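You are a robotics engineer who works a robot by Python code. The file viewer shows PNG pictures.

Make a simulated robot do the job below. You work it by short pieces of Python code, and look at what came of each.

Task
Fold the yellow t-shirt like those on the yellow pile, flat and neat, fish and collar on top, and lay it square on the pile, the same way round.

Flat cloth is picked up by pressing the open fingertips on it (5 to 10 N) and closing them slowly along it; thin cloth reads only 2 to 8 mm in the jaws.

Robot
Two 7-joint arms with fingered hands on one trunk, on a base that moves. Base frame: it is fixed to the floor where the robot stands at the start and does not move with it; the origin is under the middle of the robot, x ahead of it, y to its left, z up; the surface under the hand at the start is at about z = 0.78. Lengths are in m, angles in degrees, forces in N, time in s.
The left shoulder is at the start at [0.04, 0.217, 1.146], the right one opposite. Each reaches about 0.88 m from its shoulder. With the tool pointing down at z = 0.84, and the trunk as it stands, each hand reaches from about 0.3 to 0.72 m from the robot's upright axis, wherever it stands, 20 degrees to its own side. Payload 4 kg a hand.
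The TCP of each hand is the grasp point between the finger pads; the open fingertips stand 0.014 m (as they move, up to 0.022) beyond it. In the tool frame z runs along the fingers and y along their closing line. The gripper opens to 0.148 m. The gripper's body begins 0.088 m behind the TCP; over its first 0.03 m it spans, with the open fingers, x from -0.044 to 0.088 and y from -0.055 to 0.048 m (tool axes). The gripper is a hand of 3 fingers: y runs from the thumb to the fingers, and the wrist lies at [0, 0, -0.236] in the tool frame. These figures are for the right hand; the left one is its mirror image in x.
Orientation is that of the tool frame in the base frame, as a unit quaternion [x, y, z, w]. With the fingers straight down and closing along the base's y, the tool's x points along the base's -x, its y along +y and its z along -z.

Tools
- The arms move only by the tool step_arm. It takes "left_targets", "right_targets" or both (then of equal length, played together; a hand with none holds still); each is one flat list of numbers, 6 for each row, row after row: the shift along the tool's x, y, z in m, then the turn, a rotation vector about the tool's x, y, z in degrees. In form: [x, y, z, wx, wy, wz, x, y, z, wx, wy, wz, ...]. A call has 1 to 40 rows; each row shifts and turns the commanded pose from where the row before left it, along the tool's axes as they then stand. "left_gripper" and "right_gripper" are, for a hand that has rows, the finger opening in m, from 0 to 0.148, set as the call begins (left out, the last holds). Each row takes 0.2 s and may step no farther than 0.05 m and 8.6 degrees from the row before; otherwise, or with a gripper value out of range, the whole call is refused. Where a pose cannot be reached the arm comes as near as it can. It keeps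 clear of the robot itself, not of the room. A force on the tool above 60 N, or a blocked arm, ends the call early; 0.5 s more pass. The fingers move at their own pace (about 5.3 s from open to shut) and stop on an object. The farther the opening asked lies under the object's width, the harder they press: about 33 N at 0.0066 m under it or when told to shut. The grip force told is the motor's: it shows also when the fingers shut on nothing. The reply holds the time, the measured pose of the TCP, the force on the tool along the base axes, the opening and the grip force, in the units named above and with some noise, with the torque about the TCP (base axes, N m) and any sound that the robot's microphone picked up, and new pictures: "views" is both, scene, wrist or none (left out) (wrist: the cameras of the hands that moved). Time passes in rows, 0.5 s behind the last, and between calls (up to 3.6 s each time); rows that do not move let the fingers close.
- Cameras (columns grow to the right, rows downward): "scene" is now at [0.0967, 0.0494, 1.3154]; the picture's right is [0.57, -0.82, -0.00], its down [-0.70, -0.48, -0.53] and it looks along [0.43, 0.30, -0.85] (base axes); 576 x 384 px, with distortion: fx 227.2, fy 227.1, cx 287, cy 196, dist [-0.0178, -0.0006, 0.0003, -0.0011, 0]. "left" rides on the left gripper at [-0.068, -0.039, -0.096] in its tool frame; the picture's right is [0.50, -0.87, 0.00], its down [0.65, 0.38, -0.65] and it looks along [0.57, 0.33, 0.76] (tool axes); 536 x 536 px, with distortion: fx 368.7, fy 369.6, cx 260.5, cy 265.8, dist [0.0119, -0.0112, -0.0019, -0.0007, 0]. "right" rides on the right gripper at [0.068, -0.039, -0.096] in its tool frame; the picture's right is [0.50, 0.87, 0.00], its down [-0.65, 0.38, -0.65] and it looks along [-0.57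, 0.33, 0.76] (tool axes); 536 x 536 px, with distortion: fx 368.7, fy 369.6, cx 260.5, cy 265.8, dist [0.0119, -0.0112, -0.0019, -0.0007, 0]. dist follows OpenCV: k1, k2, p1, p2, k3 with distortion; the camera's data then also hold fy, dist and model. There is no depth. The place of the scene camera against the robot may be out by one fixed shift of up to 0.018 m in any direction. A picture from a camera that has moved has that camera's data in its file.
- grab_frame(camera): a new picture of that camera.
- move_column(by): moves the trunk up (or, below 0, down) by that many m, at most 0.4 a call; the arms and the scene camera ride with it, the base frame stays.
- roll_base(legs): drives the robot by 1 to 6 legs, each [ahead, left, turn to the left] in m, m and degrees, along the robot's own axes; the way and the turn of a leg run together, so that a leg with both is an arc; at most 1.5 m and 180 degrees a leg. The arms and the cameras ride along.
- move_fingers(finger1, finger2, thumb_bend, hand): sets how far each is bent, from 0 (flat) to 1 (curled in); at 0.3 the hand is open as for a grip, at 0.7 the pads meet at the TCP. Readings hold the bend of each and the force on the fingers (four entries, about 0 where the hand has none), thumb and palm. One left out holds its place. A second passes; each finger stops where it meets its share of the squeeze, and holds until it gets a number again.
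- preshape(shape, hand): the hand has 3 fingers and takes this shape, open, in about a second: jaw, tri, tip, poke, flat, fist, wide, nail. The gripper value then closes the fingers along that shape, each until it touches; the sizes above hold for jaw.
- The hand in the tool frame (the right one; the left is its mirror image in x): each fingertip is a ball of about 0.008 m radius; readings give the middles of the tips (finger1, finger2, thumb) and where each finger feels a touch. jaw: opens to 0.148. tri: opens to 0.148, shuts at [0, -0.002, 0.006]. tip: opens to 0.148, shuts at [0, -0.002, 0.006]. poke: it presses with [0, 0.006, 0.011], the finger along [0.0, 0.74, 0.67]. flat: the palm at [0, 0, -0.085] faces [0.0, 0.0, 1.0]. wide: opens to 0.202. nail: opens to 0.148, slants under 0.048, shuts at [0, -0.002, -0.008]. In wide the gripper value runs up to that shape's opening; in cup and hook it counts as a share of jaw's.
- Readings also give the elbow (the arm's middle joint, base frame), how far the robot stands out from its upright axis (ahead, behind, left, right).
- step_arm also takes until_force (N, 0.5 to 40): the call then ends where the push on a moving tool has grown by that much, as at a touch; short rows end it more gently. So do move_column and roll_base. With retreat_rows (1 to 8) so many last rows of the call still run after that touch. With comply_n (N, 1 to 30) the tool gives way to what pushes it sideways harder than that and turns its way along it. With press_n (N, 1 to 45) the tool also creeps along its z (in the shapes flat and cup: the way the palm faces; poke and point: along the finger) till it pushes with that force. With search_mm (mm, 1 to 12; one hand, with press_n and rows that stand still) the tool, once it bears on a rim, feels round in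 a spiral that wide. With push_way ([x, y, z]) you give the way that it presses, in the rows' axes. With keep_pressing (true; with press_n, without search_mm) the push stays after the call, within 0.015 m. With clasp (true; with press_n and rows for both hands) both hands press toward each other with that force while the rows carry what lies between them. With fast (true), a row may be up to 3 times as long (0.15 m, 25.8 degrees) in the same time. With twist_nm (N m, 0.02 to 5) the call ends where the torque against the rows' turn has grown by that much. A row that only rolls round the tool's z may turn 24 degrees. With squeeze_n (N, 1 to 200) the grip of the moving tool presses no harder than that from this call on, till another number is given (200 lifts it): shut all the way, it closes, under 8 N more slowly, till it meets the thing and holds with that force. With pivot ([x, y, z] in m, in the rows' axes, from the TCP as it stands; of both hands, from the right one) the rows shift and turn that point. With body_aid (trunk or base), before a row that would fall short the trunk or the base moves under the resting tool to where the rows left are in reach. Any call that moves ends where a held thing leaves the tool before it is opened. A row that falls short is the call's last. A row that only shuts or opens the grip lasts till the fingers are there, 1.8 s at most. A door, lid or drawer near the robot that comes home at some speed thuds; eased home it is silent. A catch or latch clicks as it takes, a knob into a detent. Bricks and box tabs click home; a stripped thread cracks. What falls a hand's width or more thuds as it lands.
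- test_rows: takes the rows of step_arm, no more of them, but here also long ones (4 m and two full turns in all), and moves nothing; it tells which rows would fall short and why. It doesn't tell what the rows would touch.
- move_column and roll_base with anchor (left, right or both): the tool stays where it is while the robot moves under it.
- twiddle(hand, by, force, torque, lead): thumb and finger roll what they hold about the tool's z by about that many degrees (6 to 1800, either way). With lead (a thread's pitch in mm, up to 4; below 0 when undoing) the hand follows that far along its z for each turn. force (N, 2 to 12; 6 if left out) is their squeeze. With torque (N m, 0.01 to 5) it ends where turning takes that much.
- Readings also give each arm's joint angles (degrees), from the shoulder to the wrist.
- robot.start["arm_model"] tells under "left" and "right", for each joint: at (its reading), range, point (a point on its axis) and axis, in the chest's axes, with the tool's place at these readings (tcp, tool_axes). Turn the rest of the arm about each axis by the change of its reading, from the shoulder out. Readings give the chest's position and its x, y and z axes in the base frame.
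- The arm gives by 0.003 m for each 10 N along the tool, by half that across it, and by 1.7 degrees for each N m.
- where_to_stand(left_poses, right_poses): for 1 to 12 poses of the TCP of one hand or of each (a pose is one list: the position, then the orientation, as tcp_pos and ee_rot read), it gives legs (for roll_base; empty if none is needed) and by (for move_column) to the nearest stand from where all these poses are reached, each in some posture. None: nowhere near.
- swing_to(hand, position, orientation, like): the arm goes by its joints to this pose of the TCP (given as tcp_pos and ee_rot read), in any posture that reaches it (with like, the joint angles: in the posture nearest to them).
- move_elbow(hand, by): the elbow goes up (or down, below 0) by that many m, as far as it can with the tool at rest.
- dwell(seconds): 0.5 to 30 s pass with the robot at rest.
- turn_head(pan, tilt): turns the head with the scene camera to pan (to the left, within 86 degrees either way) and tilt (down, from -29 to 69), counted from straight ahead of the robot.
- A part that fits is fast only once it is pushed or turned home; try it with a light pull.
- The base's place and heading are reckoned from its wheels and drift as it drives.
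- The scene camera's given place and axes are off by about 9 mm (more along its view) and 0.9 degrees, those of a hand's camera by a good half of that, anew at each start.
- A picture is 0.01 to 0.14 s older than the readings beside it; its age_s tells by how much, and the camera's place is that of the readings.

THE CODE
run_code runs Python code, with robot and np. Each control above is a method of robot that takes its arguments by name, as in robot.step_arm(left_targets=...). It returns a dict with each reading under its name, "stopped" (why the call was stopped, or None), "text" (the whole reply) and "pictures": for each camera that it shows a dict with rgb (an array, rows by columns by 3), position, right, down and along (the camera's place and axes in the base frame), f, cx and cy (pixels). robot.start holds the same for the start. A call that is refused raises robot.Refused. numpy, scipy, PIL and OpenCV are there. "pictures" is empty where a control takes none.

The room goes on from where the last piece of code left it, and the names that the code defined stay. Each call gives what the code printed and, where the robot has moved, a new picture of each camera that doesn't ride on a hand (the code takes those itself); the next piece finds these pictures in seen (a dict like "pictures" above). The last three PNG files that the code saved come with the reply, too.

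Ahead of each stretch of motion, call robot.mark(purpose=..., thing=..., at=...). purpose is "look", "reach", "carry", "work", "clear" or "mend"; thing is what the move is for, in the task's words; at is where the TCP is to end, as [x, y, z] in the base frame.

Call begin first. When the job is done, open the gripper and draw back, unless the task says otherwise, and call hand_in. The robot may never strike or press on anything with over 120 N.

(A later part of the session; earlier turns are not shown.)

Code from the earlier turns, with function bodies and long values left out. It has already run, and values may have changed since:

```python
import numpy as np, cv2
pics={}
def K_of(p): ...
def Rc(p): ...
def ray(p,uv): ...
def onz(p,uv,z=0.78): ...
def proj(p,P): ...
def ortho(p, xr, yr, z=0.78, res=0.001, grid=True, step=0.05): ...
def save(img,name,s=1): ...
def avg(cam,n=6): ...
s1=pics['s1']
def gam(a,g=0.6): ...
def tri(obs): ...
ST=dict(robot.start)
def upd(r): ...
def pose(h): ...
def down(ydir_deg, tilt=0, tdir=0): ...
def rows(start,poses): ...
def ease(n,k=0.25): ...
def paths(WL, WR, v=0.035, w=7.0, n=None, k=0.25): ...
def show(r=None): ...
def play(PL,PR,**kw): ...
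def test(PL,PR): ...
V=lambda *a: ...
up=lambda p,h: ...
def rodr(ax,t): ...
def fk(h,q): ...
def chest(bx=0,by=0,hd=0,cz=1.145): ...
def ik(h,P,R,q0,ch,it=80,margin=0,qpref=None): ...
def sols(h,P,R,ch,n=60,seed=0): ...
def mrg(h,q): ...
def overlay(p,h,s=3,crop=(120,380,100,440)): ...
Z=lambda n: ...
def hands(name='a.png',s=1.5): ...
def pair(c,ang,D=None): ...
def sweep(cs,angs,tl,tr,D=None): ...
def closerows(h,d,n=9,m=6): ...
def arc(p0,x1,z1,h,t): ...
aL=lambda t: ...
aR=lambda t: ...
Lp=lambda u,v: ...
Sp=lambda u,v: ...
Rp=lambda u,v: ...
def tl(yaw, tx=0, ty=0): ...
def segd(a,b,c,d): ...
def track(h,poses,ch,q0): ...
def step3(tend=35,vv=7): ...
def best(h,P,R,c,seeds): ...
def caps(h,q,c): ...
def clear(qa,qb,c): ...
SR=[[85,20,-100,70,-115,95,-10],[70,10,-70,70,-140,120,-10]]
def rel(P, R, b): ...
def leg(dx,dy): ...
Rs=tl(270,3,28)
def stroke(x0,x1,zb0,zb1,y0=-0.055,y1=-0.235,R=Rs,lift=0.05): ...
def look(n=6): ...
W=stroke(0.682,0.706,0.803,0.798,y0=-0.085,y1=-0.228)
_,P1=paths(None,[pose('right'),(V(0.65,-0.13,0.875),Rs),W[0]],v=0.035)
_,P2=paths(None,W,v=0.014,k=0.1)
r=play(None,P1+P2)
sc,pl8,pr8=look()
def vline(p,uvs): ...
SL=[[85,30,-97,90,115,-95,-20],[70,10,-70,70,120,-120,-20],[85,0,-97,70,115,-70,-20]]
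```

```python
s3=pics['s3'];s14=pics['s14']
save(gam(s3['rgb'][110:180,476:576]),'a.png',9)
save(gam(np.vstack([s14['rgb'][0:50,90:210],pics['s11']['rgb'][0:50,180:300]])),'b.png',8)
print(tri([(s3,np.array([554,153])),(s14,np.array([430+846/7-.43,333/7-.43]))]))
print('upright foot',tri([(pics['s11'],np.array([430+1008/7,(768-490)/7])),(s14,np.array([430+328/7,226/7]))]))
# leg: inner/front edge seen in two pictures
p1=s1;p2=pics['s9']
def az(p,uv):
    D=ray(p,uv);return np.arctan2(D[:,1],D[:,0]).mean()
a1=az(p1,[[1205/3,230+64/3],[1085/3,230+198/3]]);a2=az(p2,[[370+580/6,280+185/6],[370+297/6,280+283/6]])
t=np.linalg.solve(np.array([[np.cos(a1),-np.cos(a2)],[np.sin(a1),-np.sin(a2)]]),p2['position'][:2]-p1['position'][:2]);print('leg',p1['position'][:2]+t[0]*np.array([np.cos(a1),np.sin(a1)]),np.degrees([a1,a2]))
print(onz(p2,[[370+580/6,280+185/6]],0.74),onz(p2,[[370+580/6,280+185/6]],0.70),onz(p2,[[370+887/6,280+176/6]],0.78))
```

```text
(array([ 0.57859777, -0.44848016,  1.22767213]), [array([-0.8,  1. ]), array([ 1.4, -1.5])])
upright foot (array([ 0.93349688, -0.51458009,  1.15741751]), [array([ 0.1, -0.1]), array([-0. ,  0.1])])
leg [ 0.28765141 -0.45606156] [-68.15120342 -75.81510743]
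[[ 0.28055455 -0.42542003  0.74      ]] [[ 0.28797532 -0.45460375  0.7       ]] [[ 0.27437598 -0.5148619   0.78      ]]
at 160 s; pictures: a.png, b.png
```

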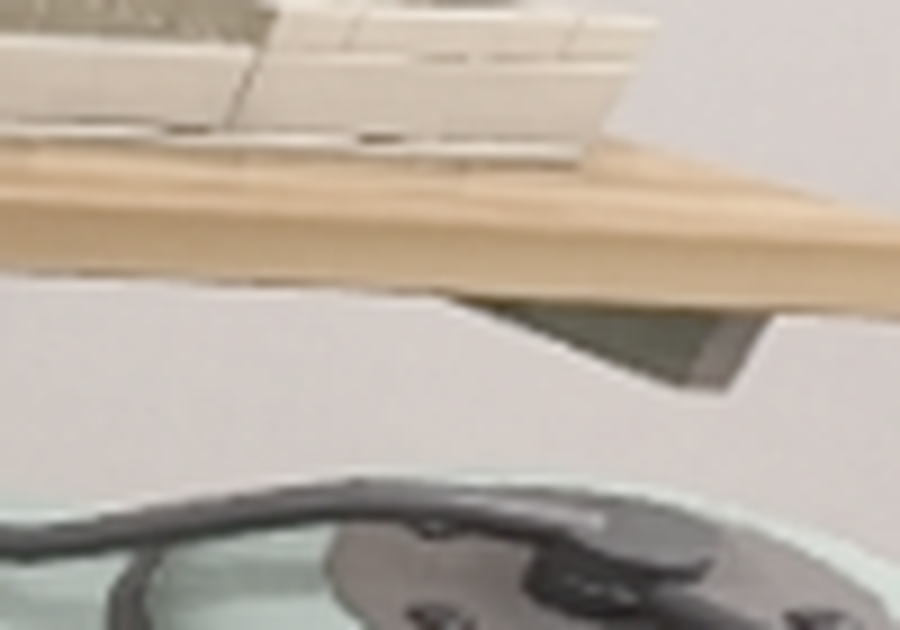

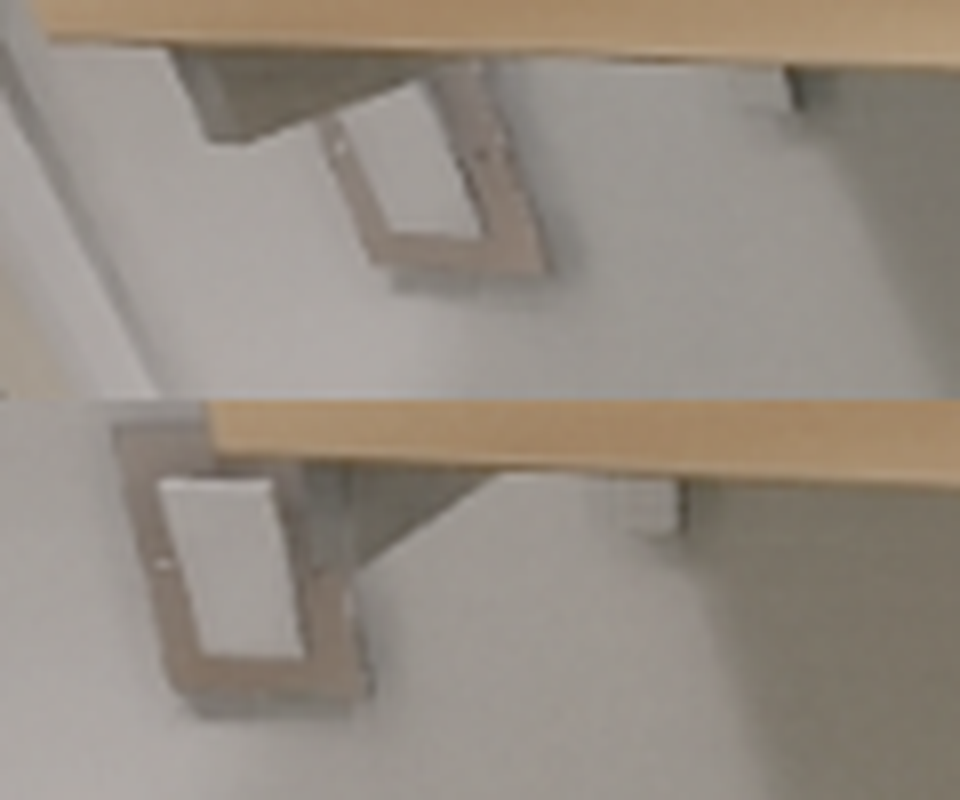

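```python
robot.mark(purpose='reach',thing='folded yellow t-shirt, at its fold',at=[0.712,0.0,0.805])
r=upd(robot.roll_base(legs=[leg(0.009,0.135)],anchor='left'));show(r)
RL4=tl(270,18,-30);RR4=tl(270,0,-27)
rho=0.034/2+0.008
def tips(P,R,rho=rho): return R.apply(np.array([[0.866*rho,rho/2,.006],[-0.866*rho,rho/2,.006],[0,-rho,.006]]))+P
def by_thumb(T,R): return T-R.apply([0,-rho,.006])
tL=V(0.584,0.014,0.7885);tR=V(0.712,0.025,0.7885)
gL4=by_thumb(tL,RL4);gR4=by_thumb(tR,RR4)
print(gL4,tips(gL4,RL4).round(3),gR4,tips(gR4,RR4).round(3))
pR,RR=pose('right')
WL=[pose('left'),(V(.579,.015,.875),tl(270,17,-26)),(up(gL4,0.045),RL4)]
WR=[pose('right'),(V(.712,-0.04,.862),tl(270,1,0)),(up(gR4,0.045),RR4)]
PL,PR=paths(WL,WR,v=0.03,w=6);test(PL,PR)
r=play(PL,PR,left_gripper=0.034,right_gripper=0.034);show(r)
pl8,pr8=hands()
save(np.hstack([ortho(pl8,(0.52,0.78),(-0.10,0.06),z=0.795,res=0.0003,step=0.02),ortho(pr8,(0.52,0.78),(-0.10,0.06),z=0.795,res=0.0003,step=0.02)]),'c.png')
```

```text
stopped: None t 163.4
left [0.5752, 0.032, 0.8948] z-axis [ 0.23 -0.33 -0.91] F [0.9, 0.0, 0.7] open 0.0394 grip 0.0 q [88.6, -6.5, -95.0, 73.9, 111.3, -71.6, -18.9] elb [0.32, 0.31, 1.138]
right [0.7157, -0.0931, 0.8683] z-axis [ 0.05  0.47 -0.88] F [0.4, 0.1, -0.1] open 0.0417 grip 0.0 q [81.2, 66.4, -90.2, 83.1, -92.2, 70.3, -70.4] elb [0.486, -0.38, 1.123]
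base [0.0394, -0.0051, 29.0] chest [0.0464, -0.0098, 1.1488]
[ 0.5805973  -0.00495373  0.8055346 ] [[ 0.602 -0.017  0.812]
 [ 0.561 -0.02   0.801]
 [ 0.584  0.014  0.788]] [0.712      0.00544878 0.8051958 ] [[ 0.734 -0.008  0.806]
 [ 0.69  -0.008  0.806]
 [ 0.712  0.025  0.788]]
every row is in reach
stopped: None t 167.0
left [0.5809, -0.005, 0.8506] z-axis [ 0.27 -0.48 -0.83] F [1.4, -0.3, 0.6] open 0.033 grip 0.1 q [78.9, -6.9, -92.9, 72.6, 102.1, -60.7, -24.5] elb [0.315, 0.305, 1.079]
right [0.7116, 0.0058, 0.8504] z-axis [-0.   -0.45 -0.89] F [0.4, 0.2, -0.4] open 0.034 grip 0.0 q [93.3, 18.7, -121.6, 50.9, -118.5, 111.7, -68.0] elb [0.535, -0.091, 1.154]
base [0.0394, -0.0052, 29.0] chest [0.0466, -0.0079, 1.1488]
   left joints allow a turn about the tool's z of : [140.0, -240.0]
   right joints allow a turn about the tool's z of : [250.0, -100.0]
at 167 s; pictures: scene, a.png, c.png
```

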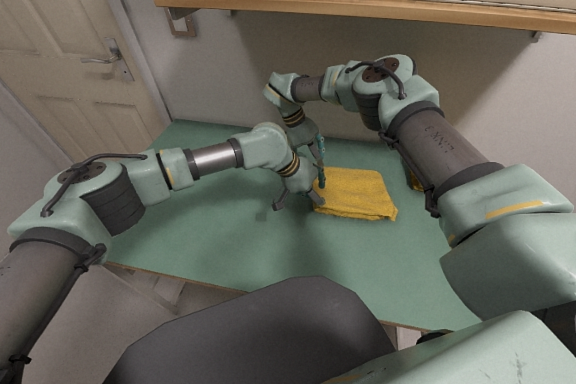

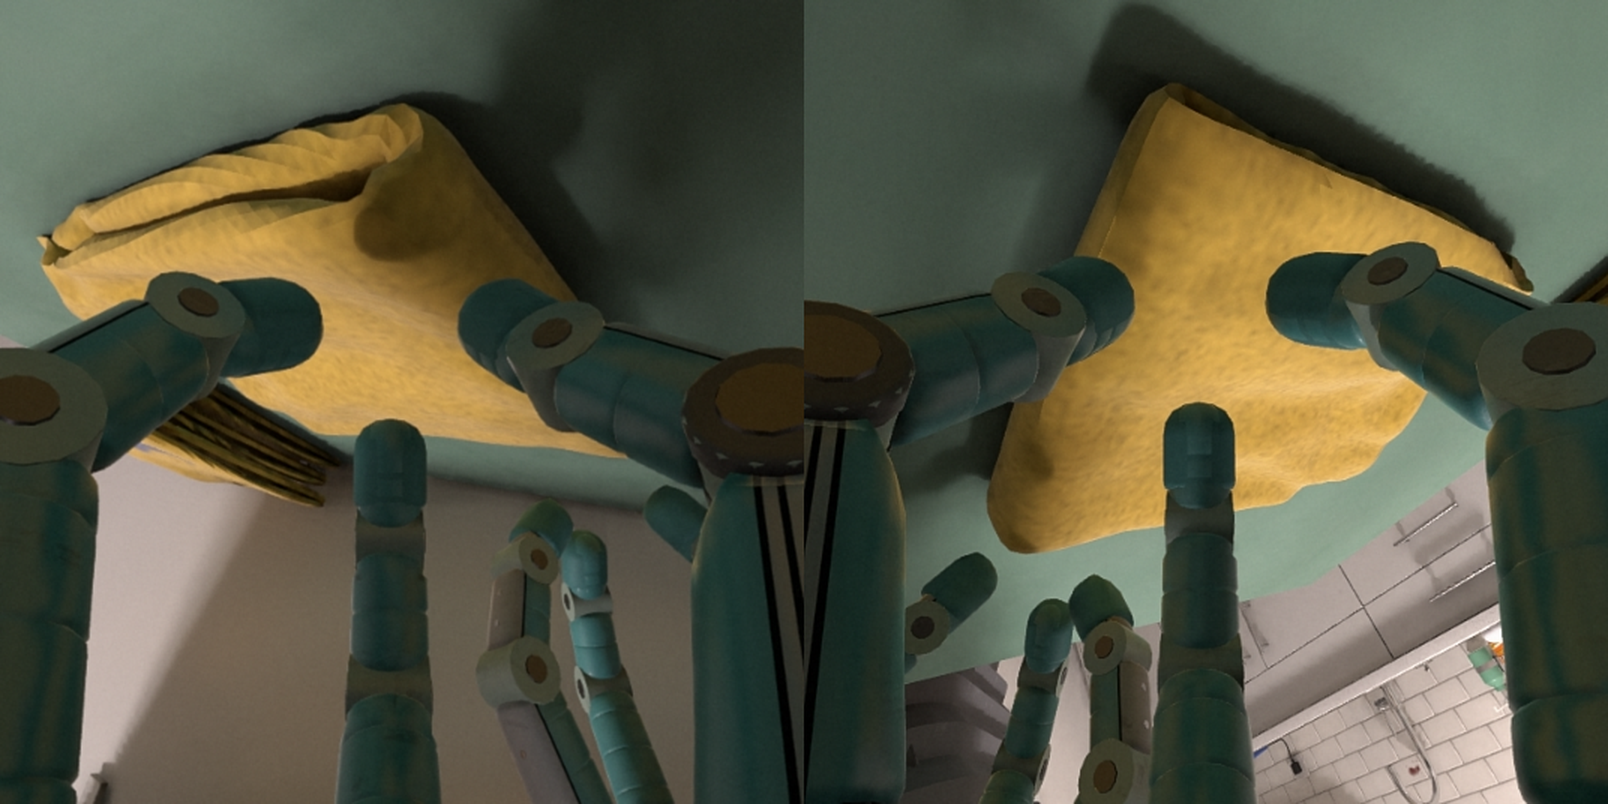

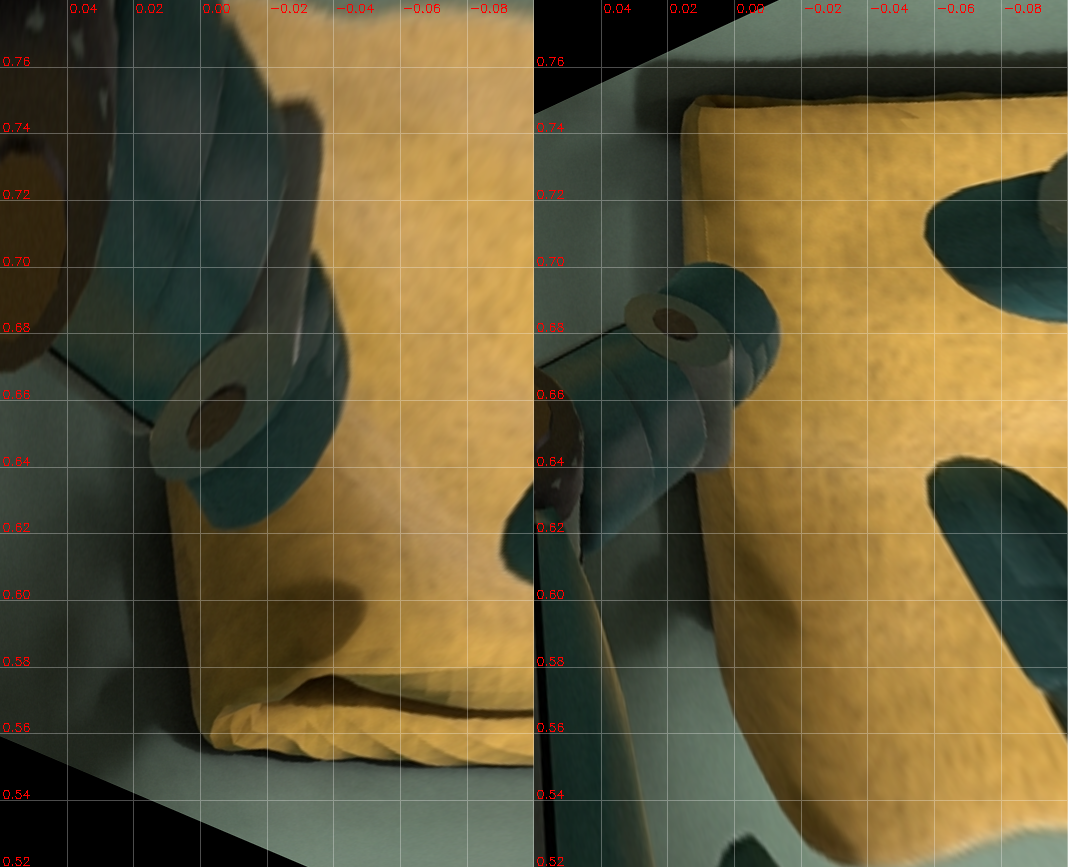

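```python
tL=V(0.591,0.0165,0.7895);tR=V(0.713,0.027,0.7895)
gL4=by_thumb(tL,RL4);gR4=by_thumb(tR,RR4)
PL,PR=paths([pose('left'),(gL4,RL4)],[pose('right'),(gR4,RR4)],n=6,k=0.4)
r=play(PL,PR);show(r)
pl8,pr8=hands()
```

```text
stopped: None t 168.6
left [0.5871, -0.0023, 0.8069] z-axis [ 0.27 -0.48 -0.83] F [0.4, -0.8, 1.7] open 0.033 grip 0.0 q [73.7, -8.1, -93.2, 66.8, 100.2, -58.8, -30.5] elb [0.311, 0.293, 1.048]
right [0.7129, 0.0077, 0.8067] z-axis [-0.   -0.45 -0.89] F [0.0, -0.1, 0.0] open 0.0342 grip 0.0 q [87.9, 16.6, -120.9, 45.1, -118.3, 107.8, -67.7] elb [0.531, -0.078, 1.121]
base [0.0394, -0.0052, 29.0] chest [0.0466, -0.0079, 1.1488]
   left_touch : [None, None, [-0.0046, -0.0266, 0.015]]
   left joints allow a turn about the tool's z of : [140.0, -240.0]
   right joints allow a turn about the tool's z of : [250.0, -100.0]
at 169 s; pictures: scene, a.png
```

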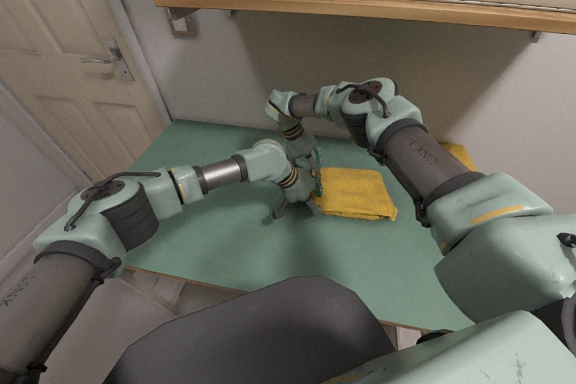

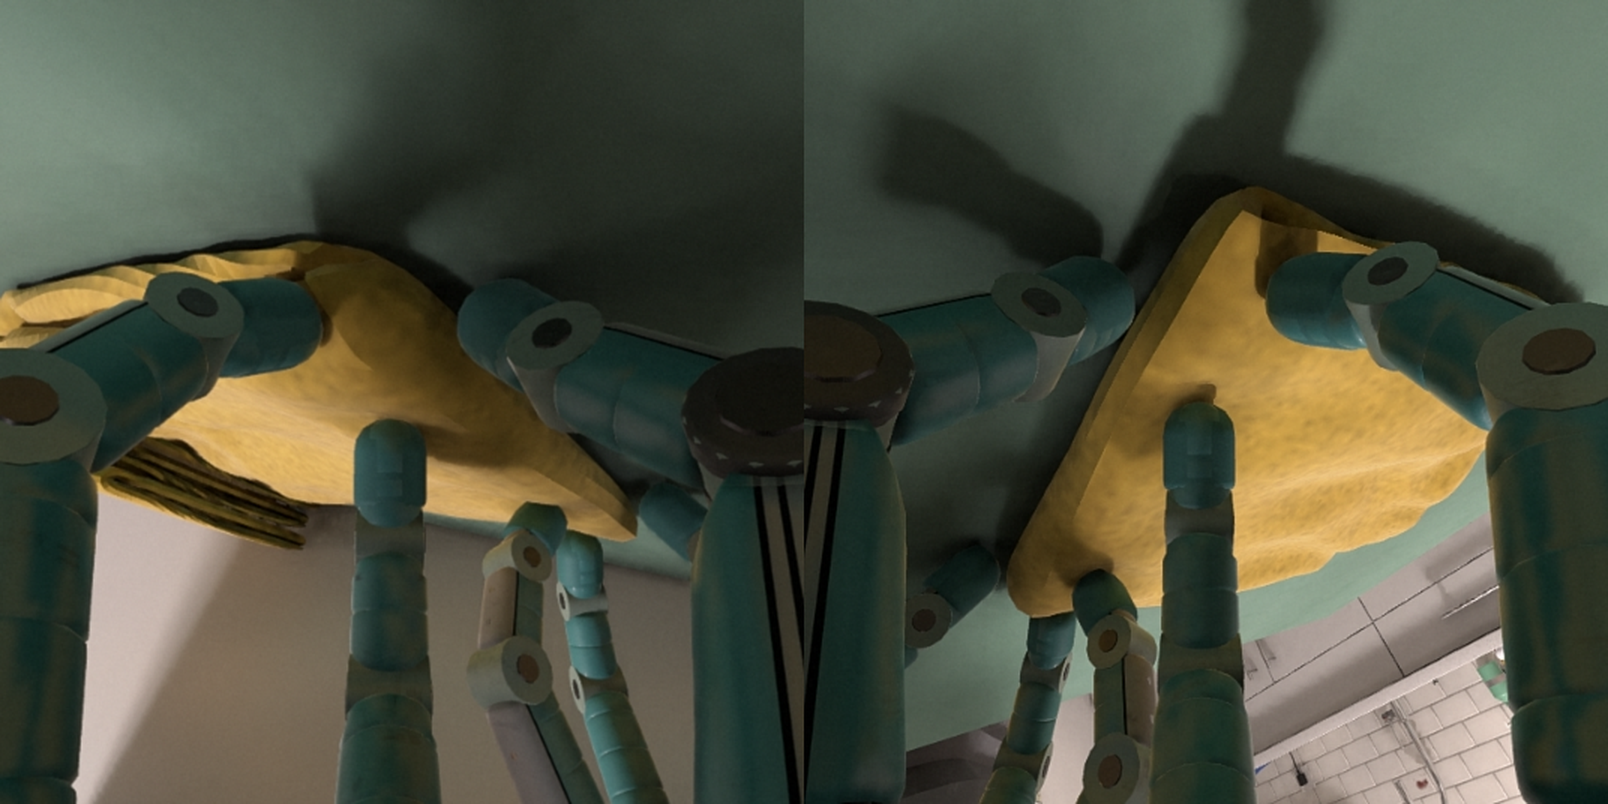

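```python
pL,RL=pose('left');pR,RR=pose('right')
f=[0.1,0.3,0.5,0.7,0.88,1,1,1,1,1]
PL=[(pL+V(0.001,-0.012,-0.0065)*k,RL) for k in f];PR=[(pR+V(-0.001,-0.012,-0.007)*k,RR) for k in f]
r=play(PL,PR,left_gripper=0.0,right_gripper=0.0);show(r)
print(ST['left_fingertips'],ST['right_fingertips'])
pl8,pr8=hands()
```

```text
stopped: None t 170.7
left [0.5885, -0.0138, 0.8017] z-axis [ 0.27 -0.48 -0.83] F [0.9, 1.5, 4.6] open 0.0 grip 33.0 q [73.0, -10.0, -93.4, 64.8, 99.4, -58.4, -30.6] elb [0.313, 0.281, 1.044]
right [0.7116, -0.0034, 0.8012] z-axis [ 0.   -0.45 -0.89] F [-0.5, 1.2, 4.4] open 0.0 grip 32.8 q [87.7, 18.6, -120.7, 48.0, -118.7, 106.6, -66.0] elb [0.534, -0.091, 1.12]
base [0.0394, -0.0052, 29.0] chest [0.0455, -0.0074, 1.1488]
   left_mean force : [1.35, 1.61, 4.81]
   right_mean force : [-0.7, 1.49, 4.12]
   left joints allow a turn about the tool's z of : [140.0, -240.0]
   right joints allow a turn about the tool's z of : [250.0, -110.0]
[[-0.0067, 0.0061, 0.0061], [0.0081, 0.004, 0.0068], [0.0003, -0.0085, 0.0062]] [[0.0052, 0.0042, 0.0077], [-0.0042, 0.005, 0.0057], [-0.0001, -0.0105, 0.0068]]
at 171 s; pictures: scene, a.png
```

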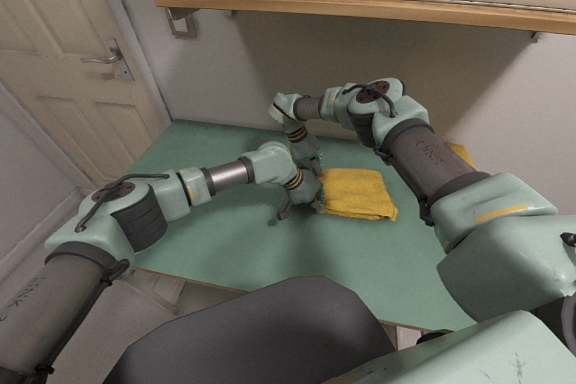

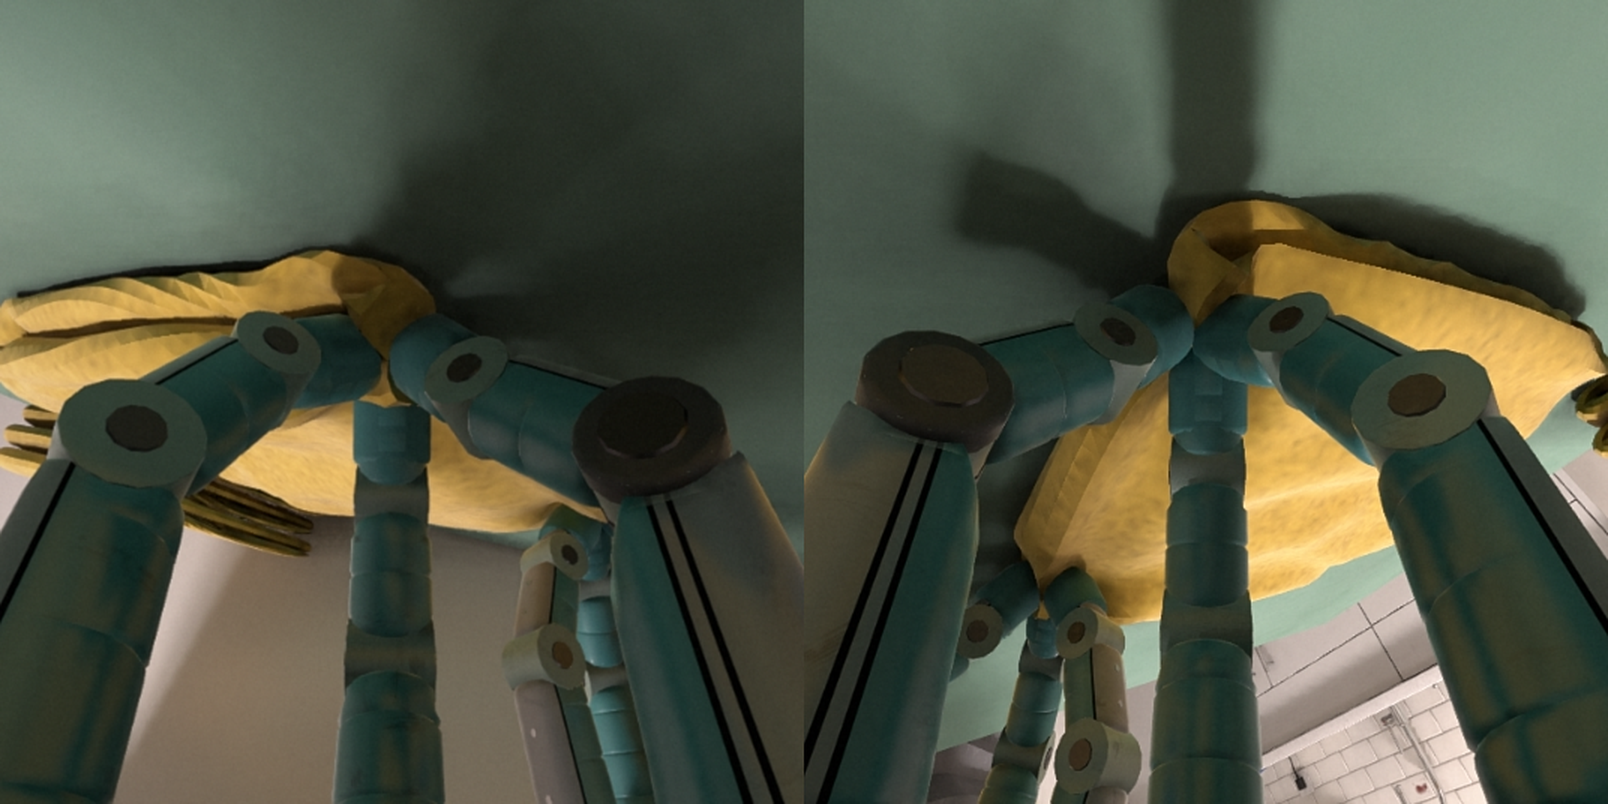

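```python
robot.mark(purpose='carry',thing='folded yellow t-shirt to the yellow pile',at=[0.693,-0.477,0.85])
pL,RL=pose('left');pR,RR=pose('right')
PL,PR=paths([pose('left'),(pL+V(0,-0.003,0.026),RL)],[pose('right'),(pR+V(0,-0.003,0.026),RR)],n=5)
r=play(PL,PR);show(r)
print(ST['left_fingertips'],ST['right_fingertips'])
pl8,pr8=hands()
```

```text
stopped: None t 172.8
left [0.589, -0.0173, 0.8258] z-axis [ 0.27 -0.48 -0.83] F [1.5, -0.2, 0.2] open 0.0 grip 32.8 q [75.5, -9.9, -92.6, 67.0, 100.7, -60.2, -27.9] elb [0.316, 0.284, 1.059]
right [0.7117, -0.0071, 0.825] z-axis [-0.   -0.45 -0.89] F [-0.7, -0.5, -0.2] open 0.0 grip 33.5 q [90.9, 20.1, -121.4, 51.7, -118.5, 108.6, -65.9] elb [0.537, -0.1, 1.14]
base [0.0394, -0.0052, 29.0] chest [0.0467, -0.0081, 1.1488]
   left joints allow a turn about the tool's z of : [140.0, -240.0]
   right joints allow a turn about the tool's z of : [250.0, -110.0]
[[-0.0067, 0.0061, 0.0061], [0.0081, 0.004, 0.0068], [0.0003, -0.0085, 0.0062]] [[0.0052, 0.0042, 0.0077], [-0.0042, 0.005, 0.0057], [-0.0007, -0.0105, 0.0066]]
at 173 s; pictures: scene, a.png
```

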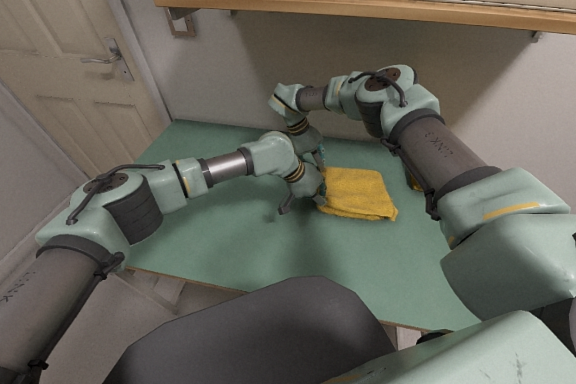

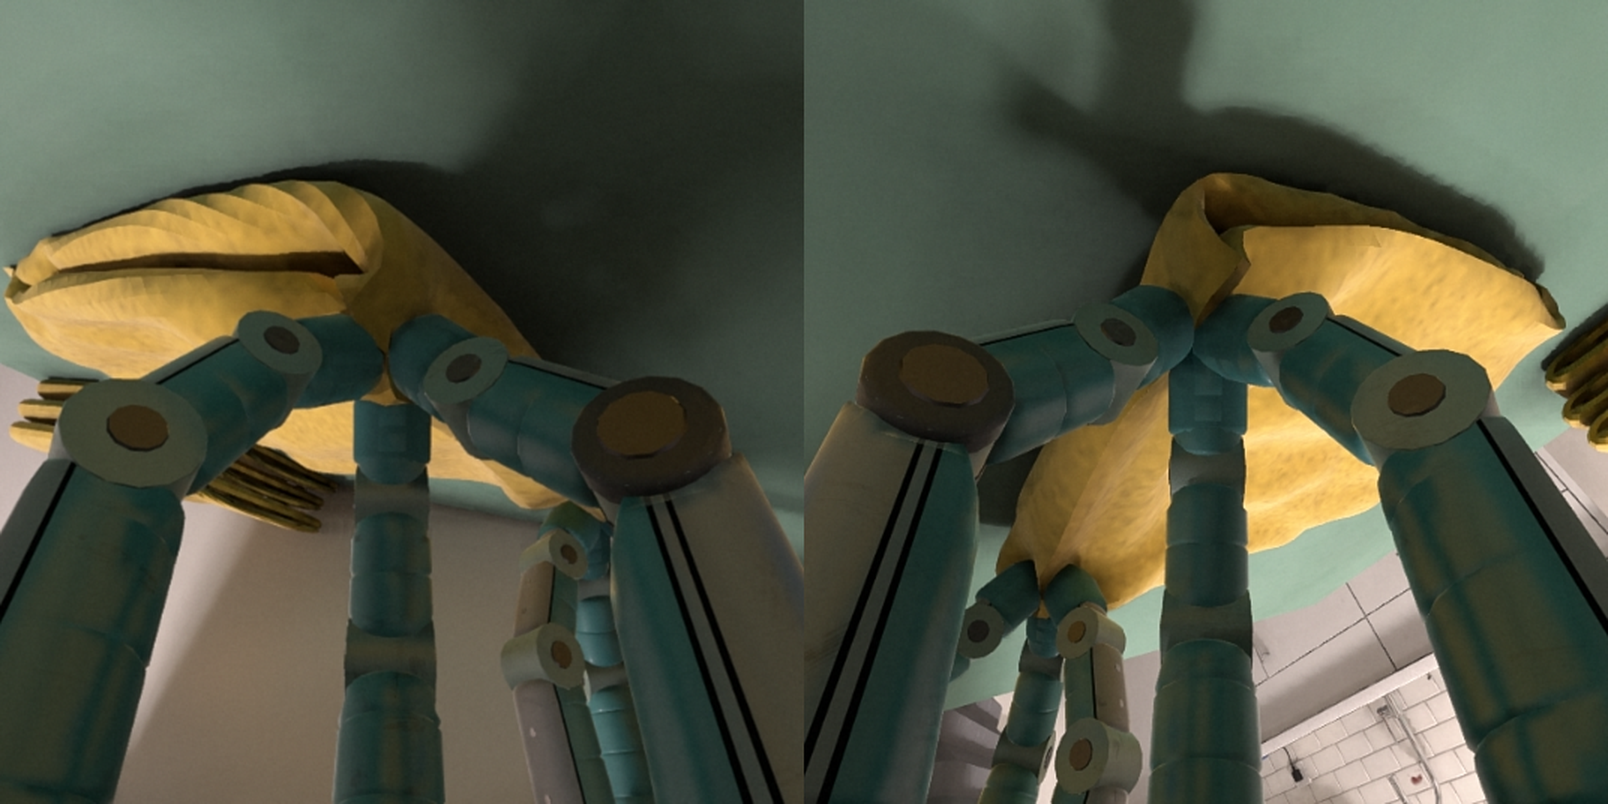

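```python
pL,RL=pose('left');pR,RR=pose('right')
r0=upd(robot.dwell(seconds=0.5));f0=[np.array(r0[h+'_contact_force']) for h in('left','right')];print(f0)
f=[0.5,1,1,1,1]
r=play([(pL+V(-0.004,0,0)*k,RL) for k in f],[(pR+V(0.002,0,0)*k,RR) for k in f]);show(r)
a=avg('left',6);b=avg('right',6)
save(gam(a['rgb'][270:450,280:480],0.8),'a.png',5.5)
save(gam(b['rgb'][100:420,120:380],0.8),'b.png',3.5)
```

```text
[array([ 1.5, -0.3,  0.4]), array([-0.3, -0.1, -0.3])]
stopped: None t 174.4
left [0.5848, -0.0175, 0.8252] z-axis [ 0.27 -0.48 -0.83] F [2.4, -0.7, 0.6] open 0.0 grip 32.5 q [75.5, -9.3, -92.9, 68.5, 100.0, -59.9, -26.7] elb [0.315, 0.287, 1.059]
right [0.7137, -0.0071, 0.8252] z-axis [-0.   -0.45 -0.89] F [-1.5, -0.1, -0.6] open 0.0 grip 33.1 q [90.8, 19.9, -121.5, 50.8, -118.4, 108.6, -66.6] elb [0.537, -0.098, 1.139]
base [0.0394, -0.0052, 29.0] chest [0.0467, -0.0081, 1.1488]
   left_mean force : [2.43, -0.63, 0.84]
   right_mean force : [-1.34, 0.06, -0.37]
   left joints allow a turn about the tool's z of : [140.0, -240.0]
   right joints allow a turn about the tool's z of : [250.0, -100.0]
at 174 s; pictures: scene, a.png, b.png
```

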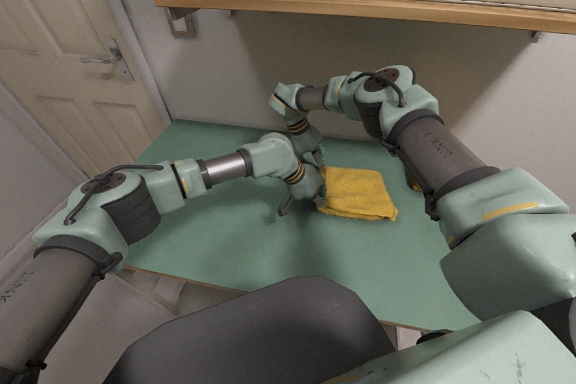

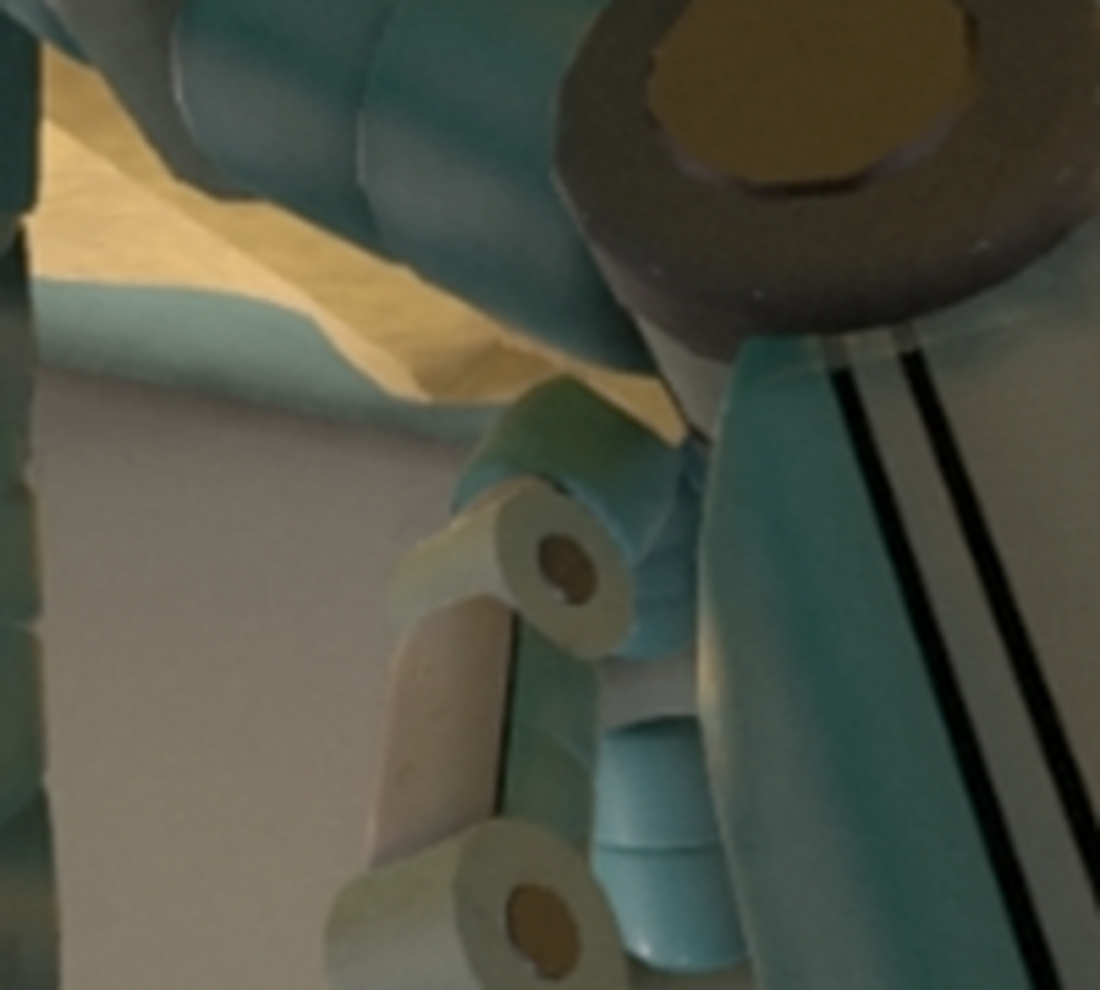

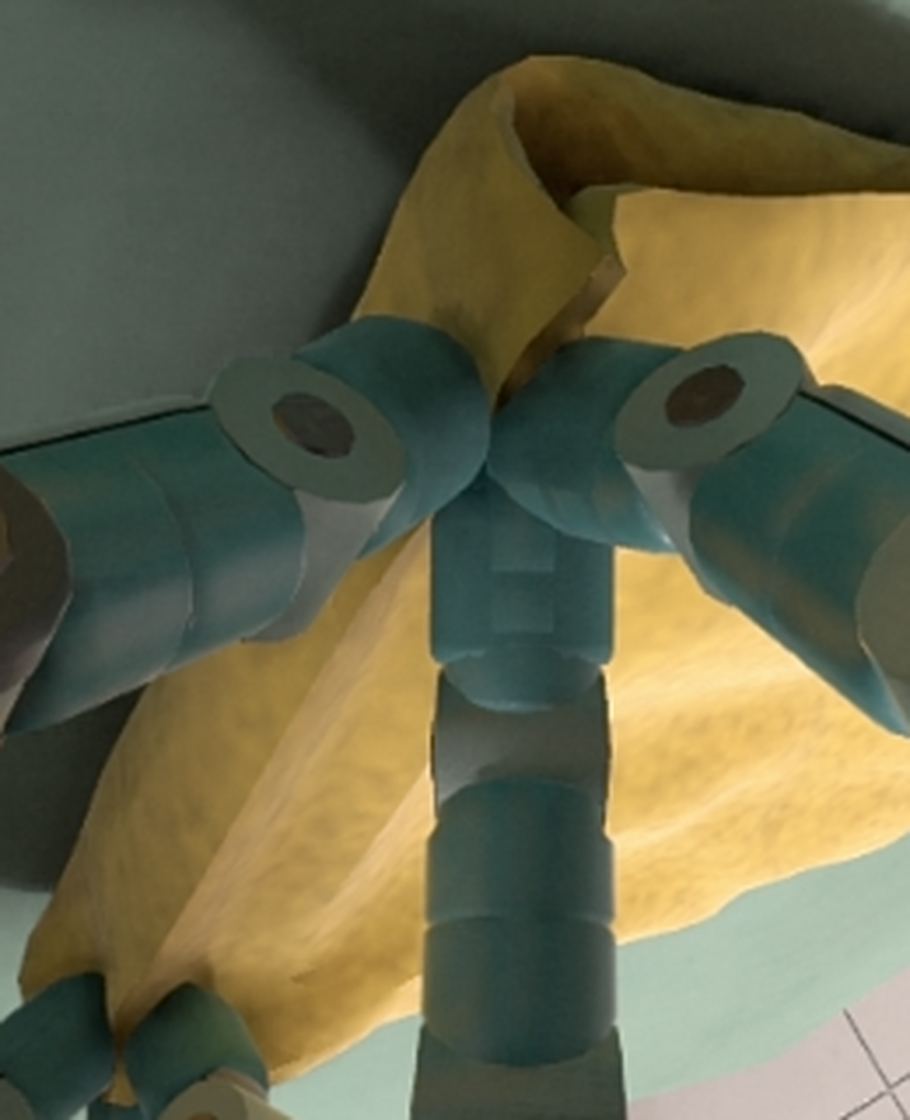

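```python
print({k:v for k,v in ST.items() if k not in ('pictures','text')})
pl,pr=hands()
```

```text
{'stopped': None, 'time': 174.4, 'left_tcp_pos': [0.5848, -0.0175, 0.8252], 'left_ee_rot': [0.957, 0.0, 0.142, 0.251], 'left_contact_force': [2.4, -0.7, 0.6], 'left_torque': [0.19, 0.16, -0.08], 'left_opening': 0.0, 'left_finger_force': 32.5, 'left_shape': 'jaw', 'left_bend': [0.69, 0.69, 0.7], 'left_finger forces': [0.1, 0.0, 0.0, 0.1, 0.0, 0.0], 'left_fingertips': [[-0.0067, 0.0061, 0.0061], [0.0081, 0.004, 0.0068], [0.0003, -0.0085, 0.0062]], 'left_joint angles': [75.5, -9.3, -92.9, 68.5, 100.0, -59.9, -26.7], 'left_elbow': [0.315, 0.287, 1.059], 'right_tcp_pos': [0.7137, -0.0071, 0.8252], 'right_ee_rot': [0.972, 0.0, -0.002, 0.233], 'right_contact_force': [-1.5, -0.1, -0.6], 'right_torque': [-0.04, -0.08, 0.05], 'right_opening': 0.0, 'right_finger_force': 33.1, 'right_shape': 'jaw', 'right_bend': [0.7, 0.71, 0.7], 'right_finger forces': [0.0, 0.0, 0.0, 0.0, 0.0, 0.0], 'right_fingertips': [[0.0052, 0.0042, 0.0077], [-0.0042, 0.005, 0.0057], [-0.0007, -0.0105, 0.0066]], 'right_joint angles': [90.8, 19.9, -121.5, 50.8, -118.4, 108.6, -66.6], 'right_elbow': [0.537, -0.098, 1.139], 'trunk travel left (down, up)': [-0.32, 0.186], 'robot x, y, heading': [0.0394, -0.0052, 29.0], 'stands out': [0.72, 0.28, 0.28, 0.4], 'chest position': [0.0467, -0.0081, 1.1488], 'chest axes': [[0.8765, 0.4813, -0.0054], [-0.4813, 0.8765, 0.0015], [0.0055, 0.0013, 1.0]], 'head pan, tilt': [-20.0, 50.0], 'arm_model': {'left': {'at': [104.49, -9.01, 80.57, 90.29, -59.74, -126.36, 50.71], 'range': [[-66.0, 170.0], [-23.0, 147.0], [-147.0, 147.0], [2.0, 144.0], [-164.0, 164.0], [-164.0, 164.0], [-172.0, 172.0]], 'point': [[0.0344, 0.1457, 0.0011], [0.0344, 0.2158, 0.0011], [0.139, 0.1986, 0.0287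], [0.3864, 0.1879, 0.099], [0.4243, 0.27, 0.1241], [0.4437, 0.4541, 0.1614], [0.4442, 0.4542, 0.1064]], 'axis': [[0.0, -1.0, -0.0007], [-0.2549, -0.0006, 0.967], [-0.955, 0.1567, -0.2517], [-0.2763, -0.1624, 0.9473], [-0.1027, -0.975, -0.1971], [0.5428, -0.672, 0.5038], [-0.009, -0.0019, 1.0]], 'slides': [False, False, False, False, False, False, False], 'tcp': [0.4458, 0.4546, -0.0743], 'tool_axes': [[-1.0, 0.0017, -0.009], [0.0016, 1.0, 0.0019], [0.009, 0.0019, -1.0]]}, 'right': {'at': [110.95, 15.47, -85.26, 93.86, -110.88, 121.83, 129.57], 'range': [[-66.0, 170.0], [-23.0, 147.0], [-147.0, 147.0], [2.0, 144.0], [-164.0, 164.0], [-164.0, 164.0], [-172.0, 172.0]], 'point': [[0.0344, -0.1472, 0.0009], [0.0344, -0.2173, 0.0009], [0.1328, -0.2466, 0.0391], [0.369, -0.286, 0.1335], [0.4104, -0.2053, 0.1577], [0.44, -0.0209, 0.186], [0.4403, -0.0207, 0.131]], 'axis': [[0.0, -1.0, -0.0007], [0.3622, 0.0006, -0.9321], [0.8983, -0.267, 0.3489], [-0.3815, -0.0803, 0.9209], [0.1569, 0.9761, 0.1501], [-0.5408, 0.6762, -0.5002], [0.0052, 0.0041, -1.0]], 'slides': [False, False, False, False, False, False, False], 'tcp': [0.4412, -0.0199, -0.0497], 'tool_axes': [[-0.9999, 0.0122, -0.0052], [0.0122, 0.9999, 0.0041], [0.0052, 0.0041, -1.0]]}}, "left joints allow a turn about the tool's z of": [140.0, -240.0], "right joints allow a turn about the tool's z of": [250.0, -100.0], 'left_mean force': [2.43, -0.63, 0.84], 'right_mean force': [-1.34, 0.06, -0.37], 'left_touch': [None, None, [-0.0046, -0.0266, 0.015]]}
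at 174 s; pictures: a.png
```

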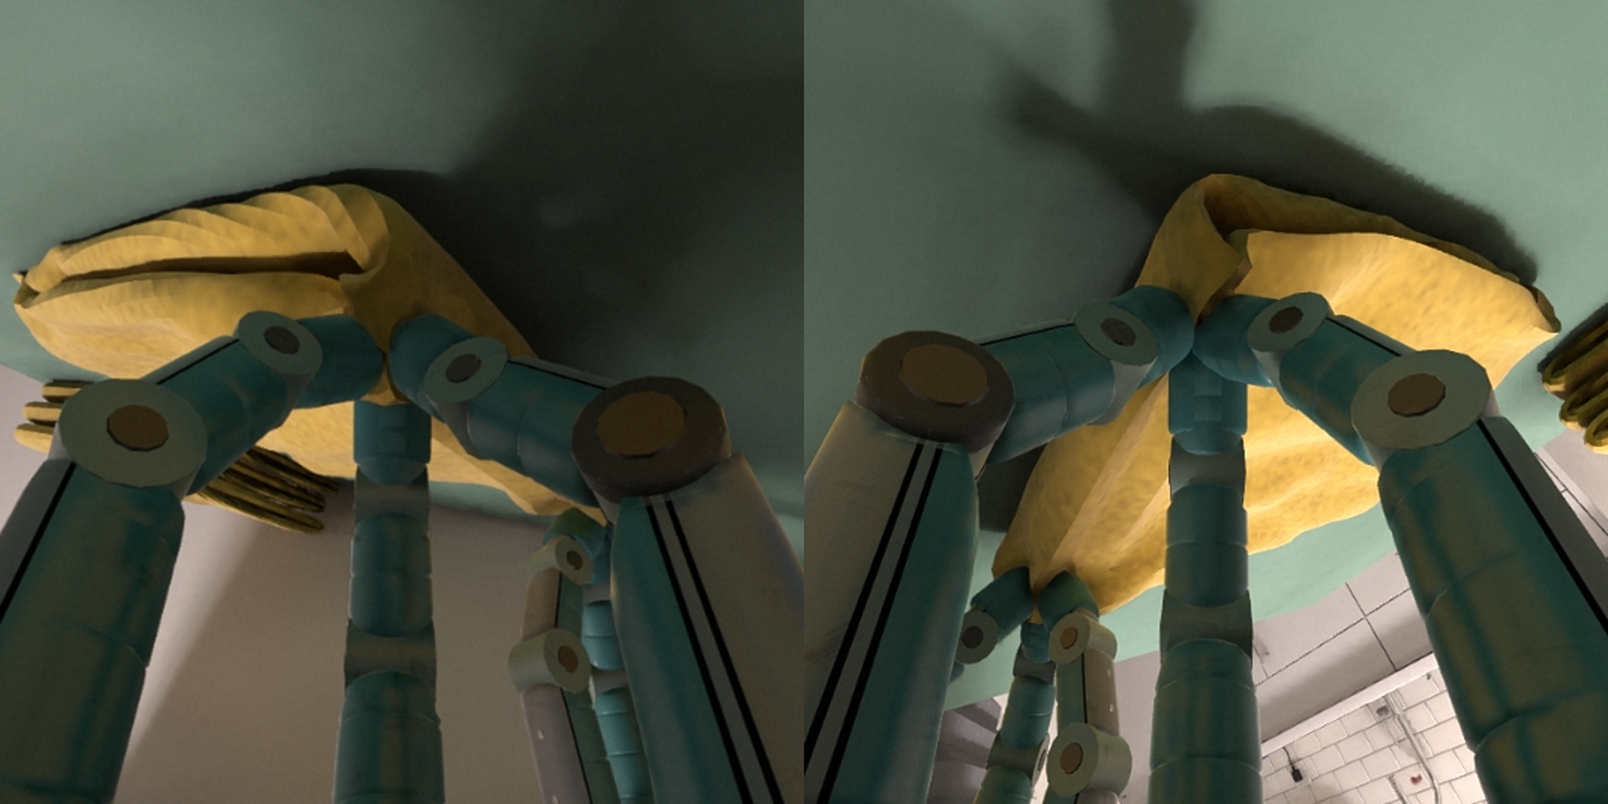

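```python
print(SL,SR)
sc=avg('scene',5); save(sc['rgb'],'b.png',2.5)
```

```text
[[85, 30, -97, 90, 115, -95, -20], [70, 10, -70, 70, 120, -120, -20], [85, 0, -97, 70, 115, -70, -20]] [[85, 20, -100, 70, -115, 95, -10], [70, 10, -70, 70, -140, 120, -10]]
at 174 s; pictures: b.png
```

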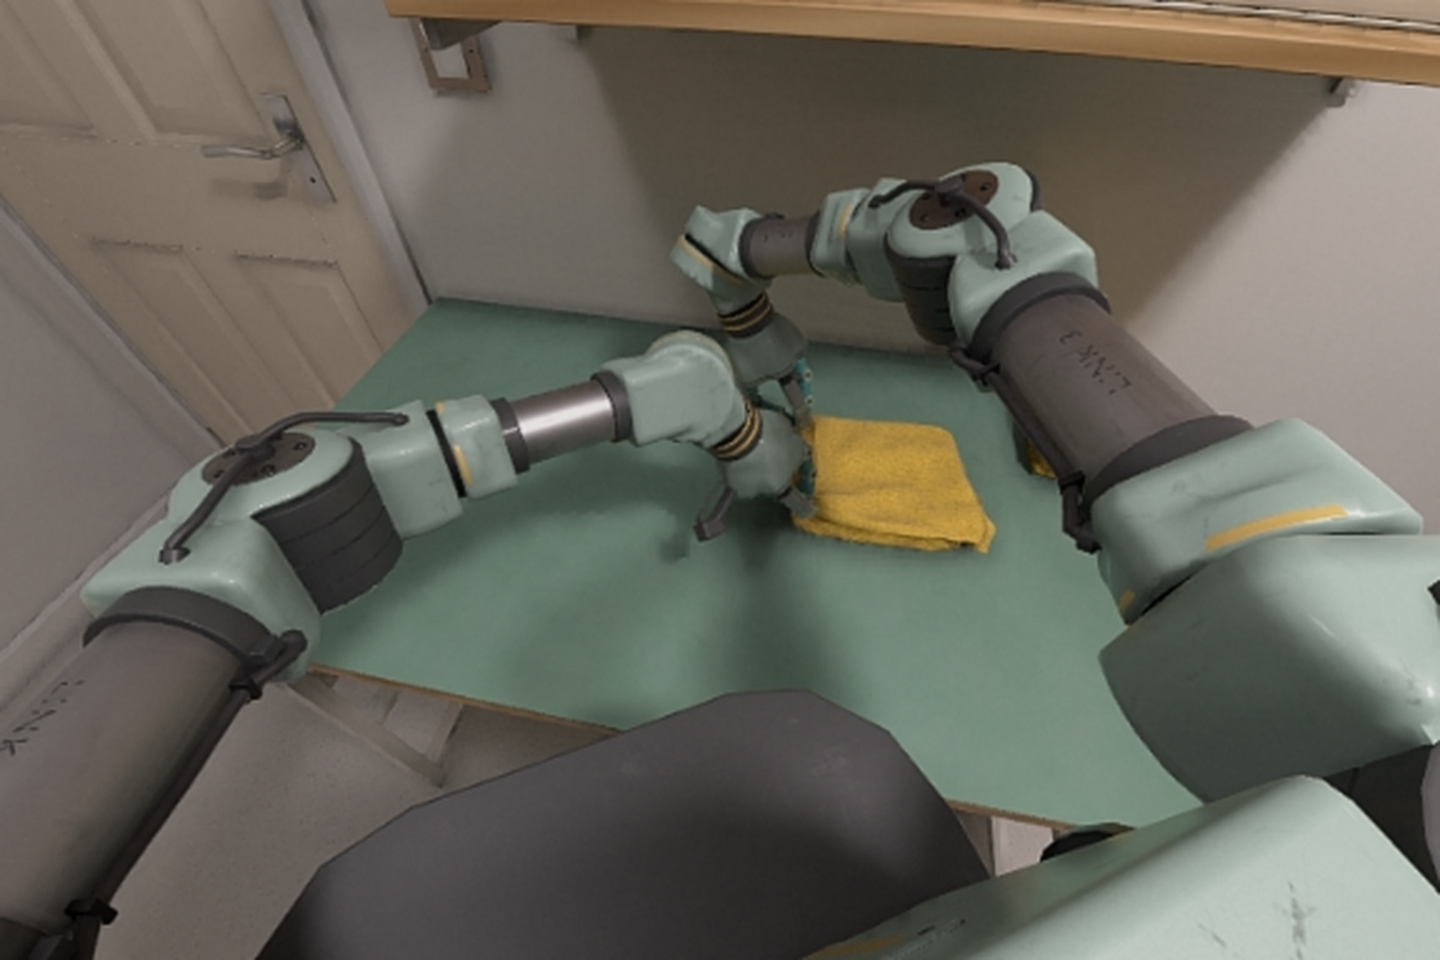

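```python
save(pics['s1']['rgb'],'a.png',2.5); save(pics['s2']['rgb'],'b.png',2.5); save(np.hstack([pics['l6']['rgb'],pics['r6']['rgb']]),'c.png',1.5)
```

```text
at 174 s; pictures: a.png, b.png, c.png
```

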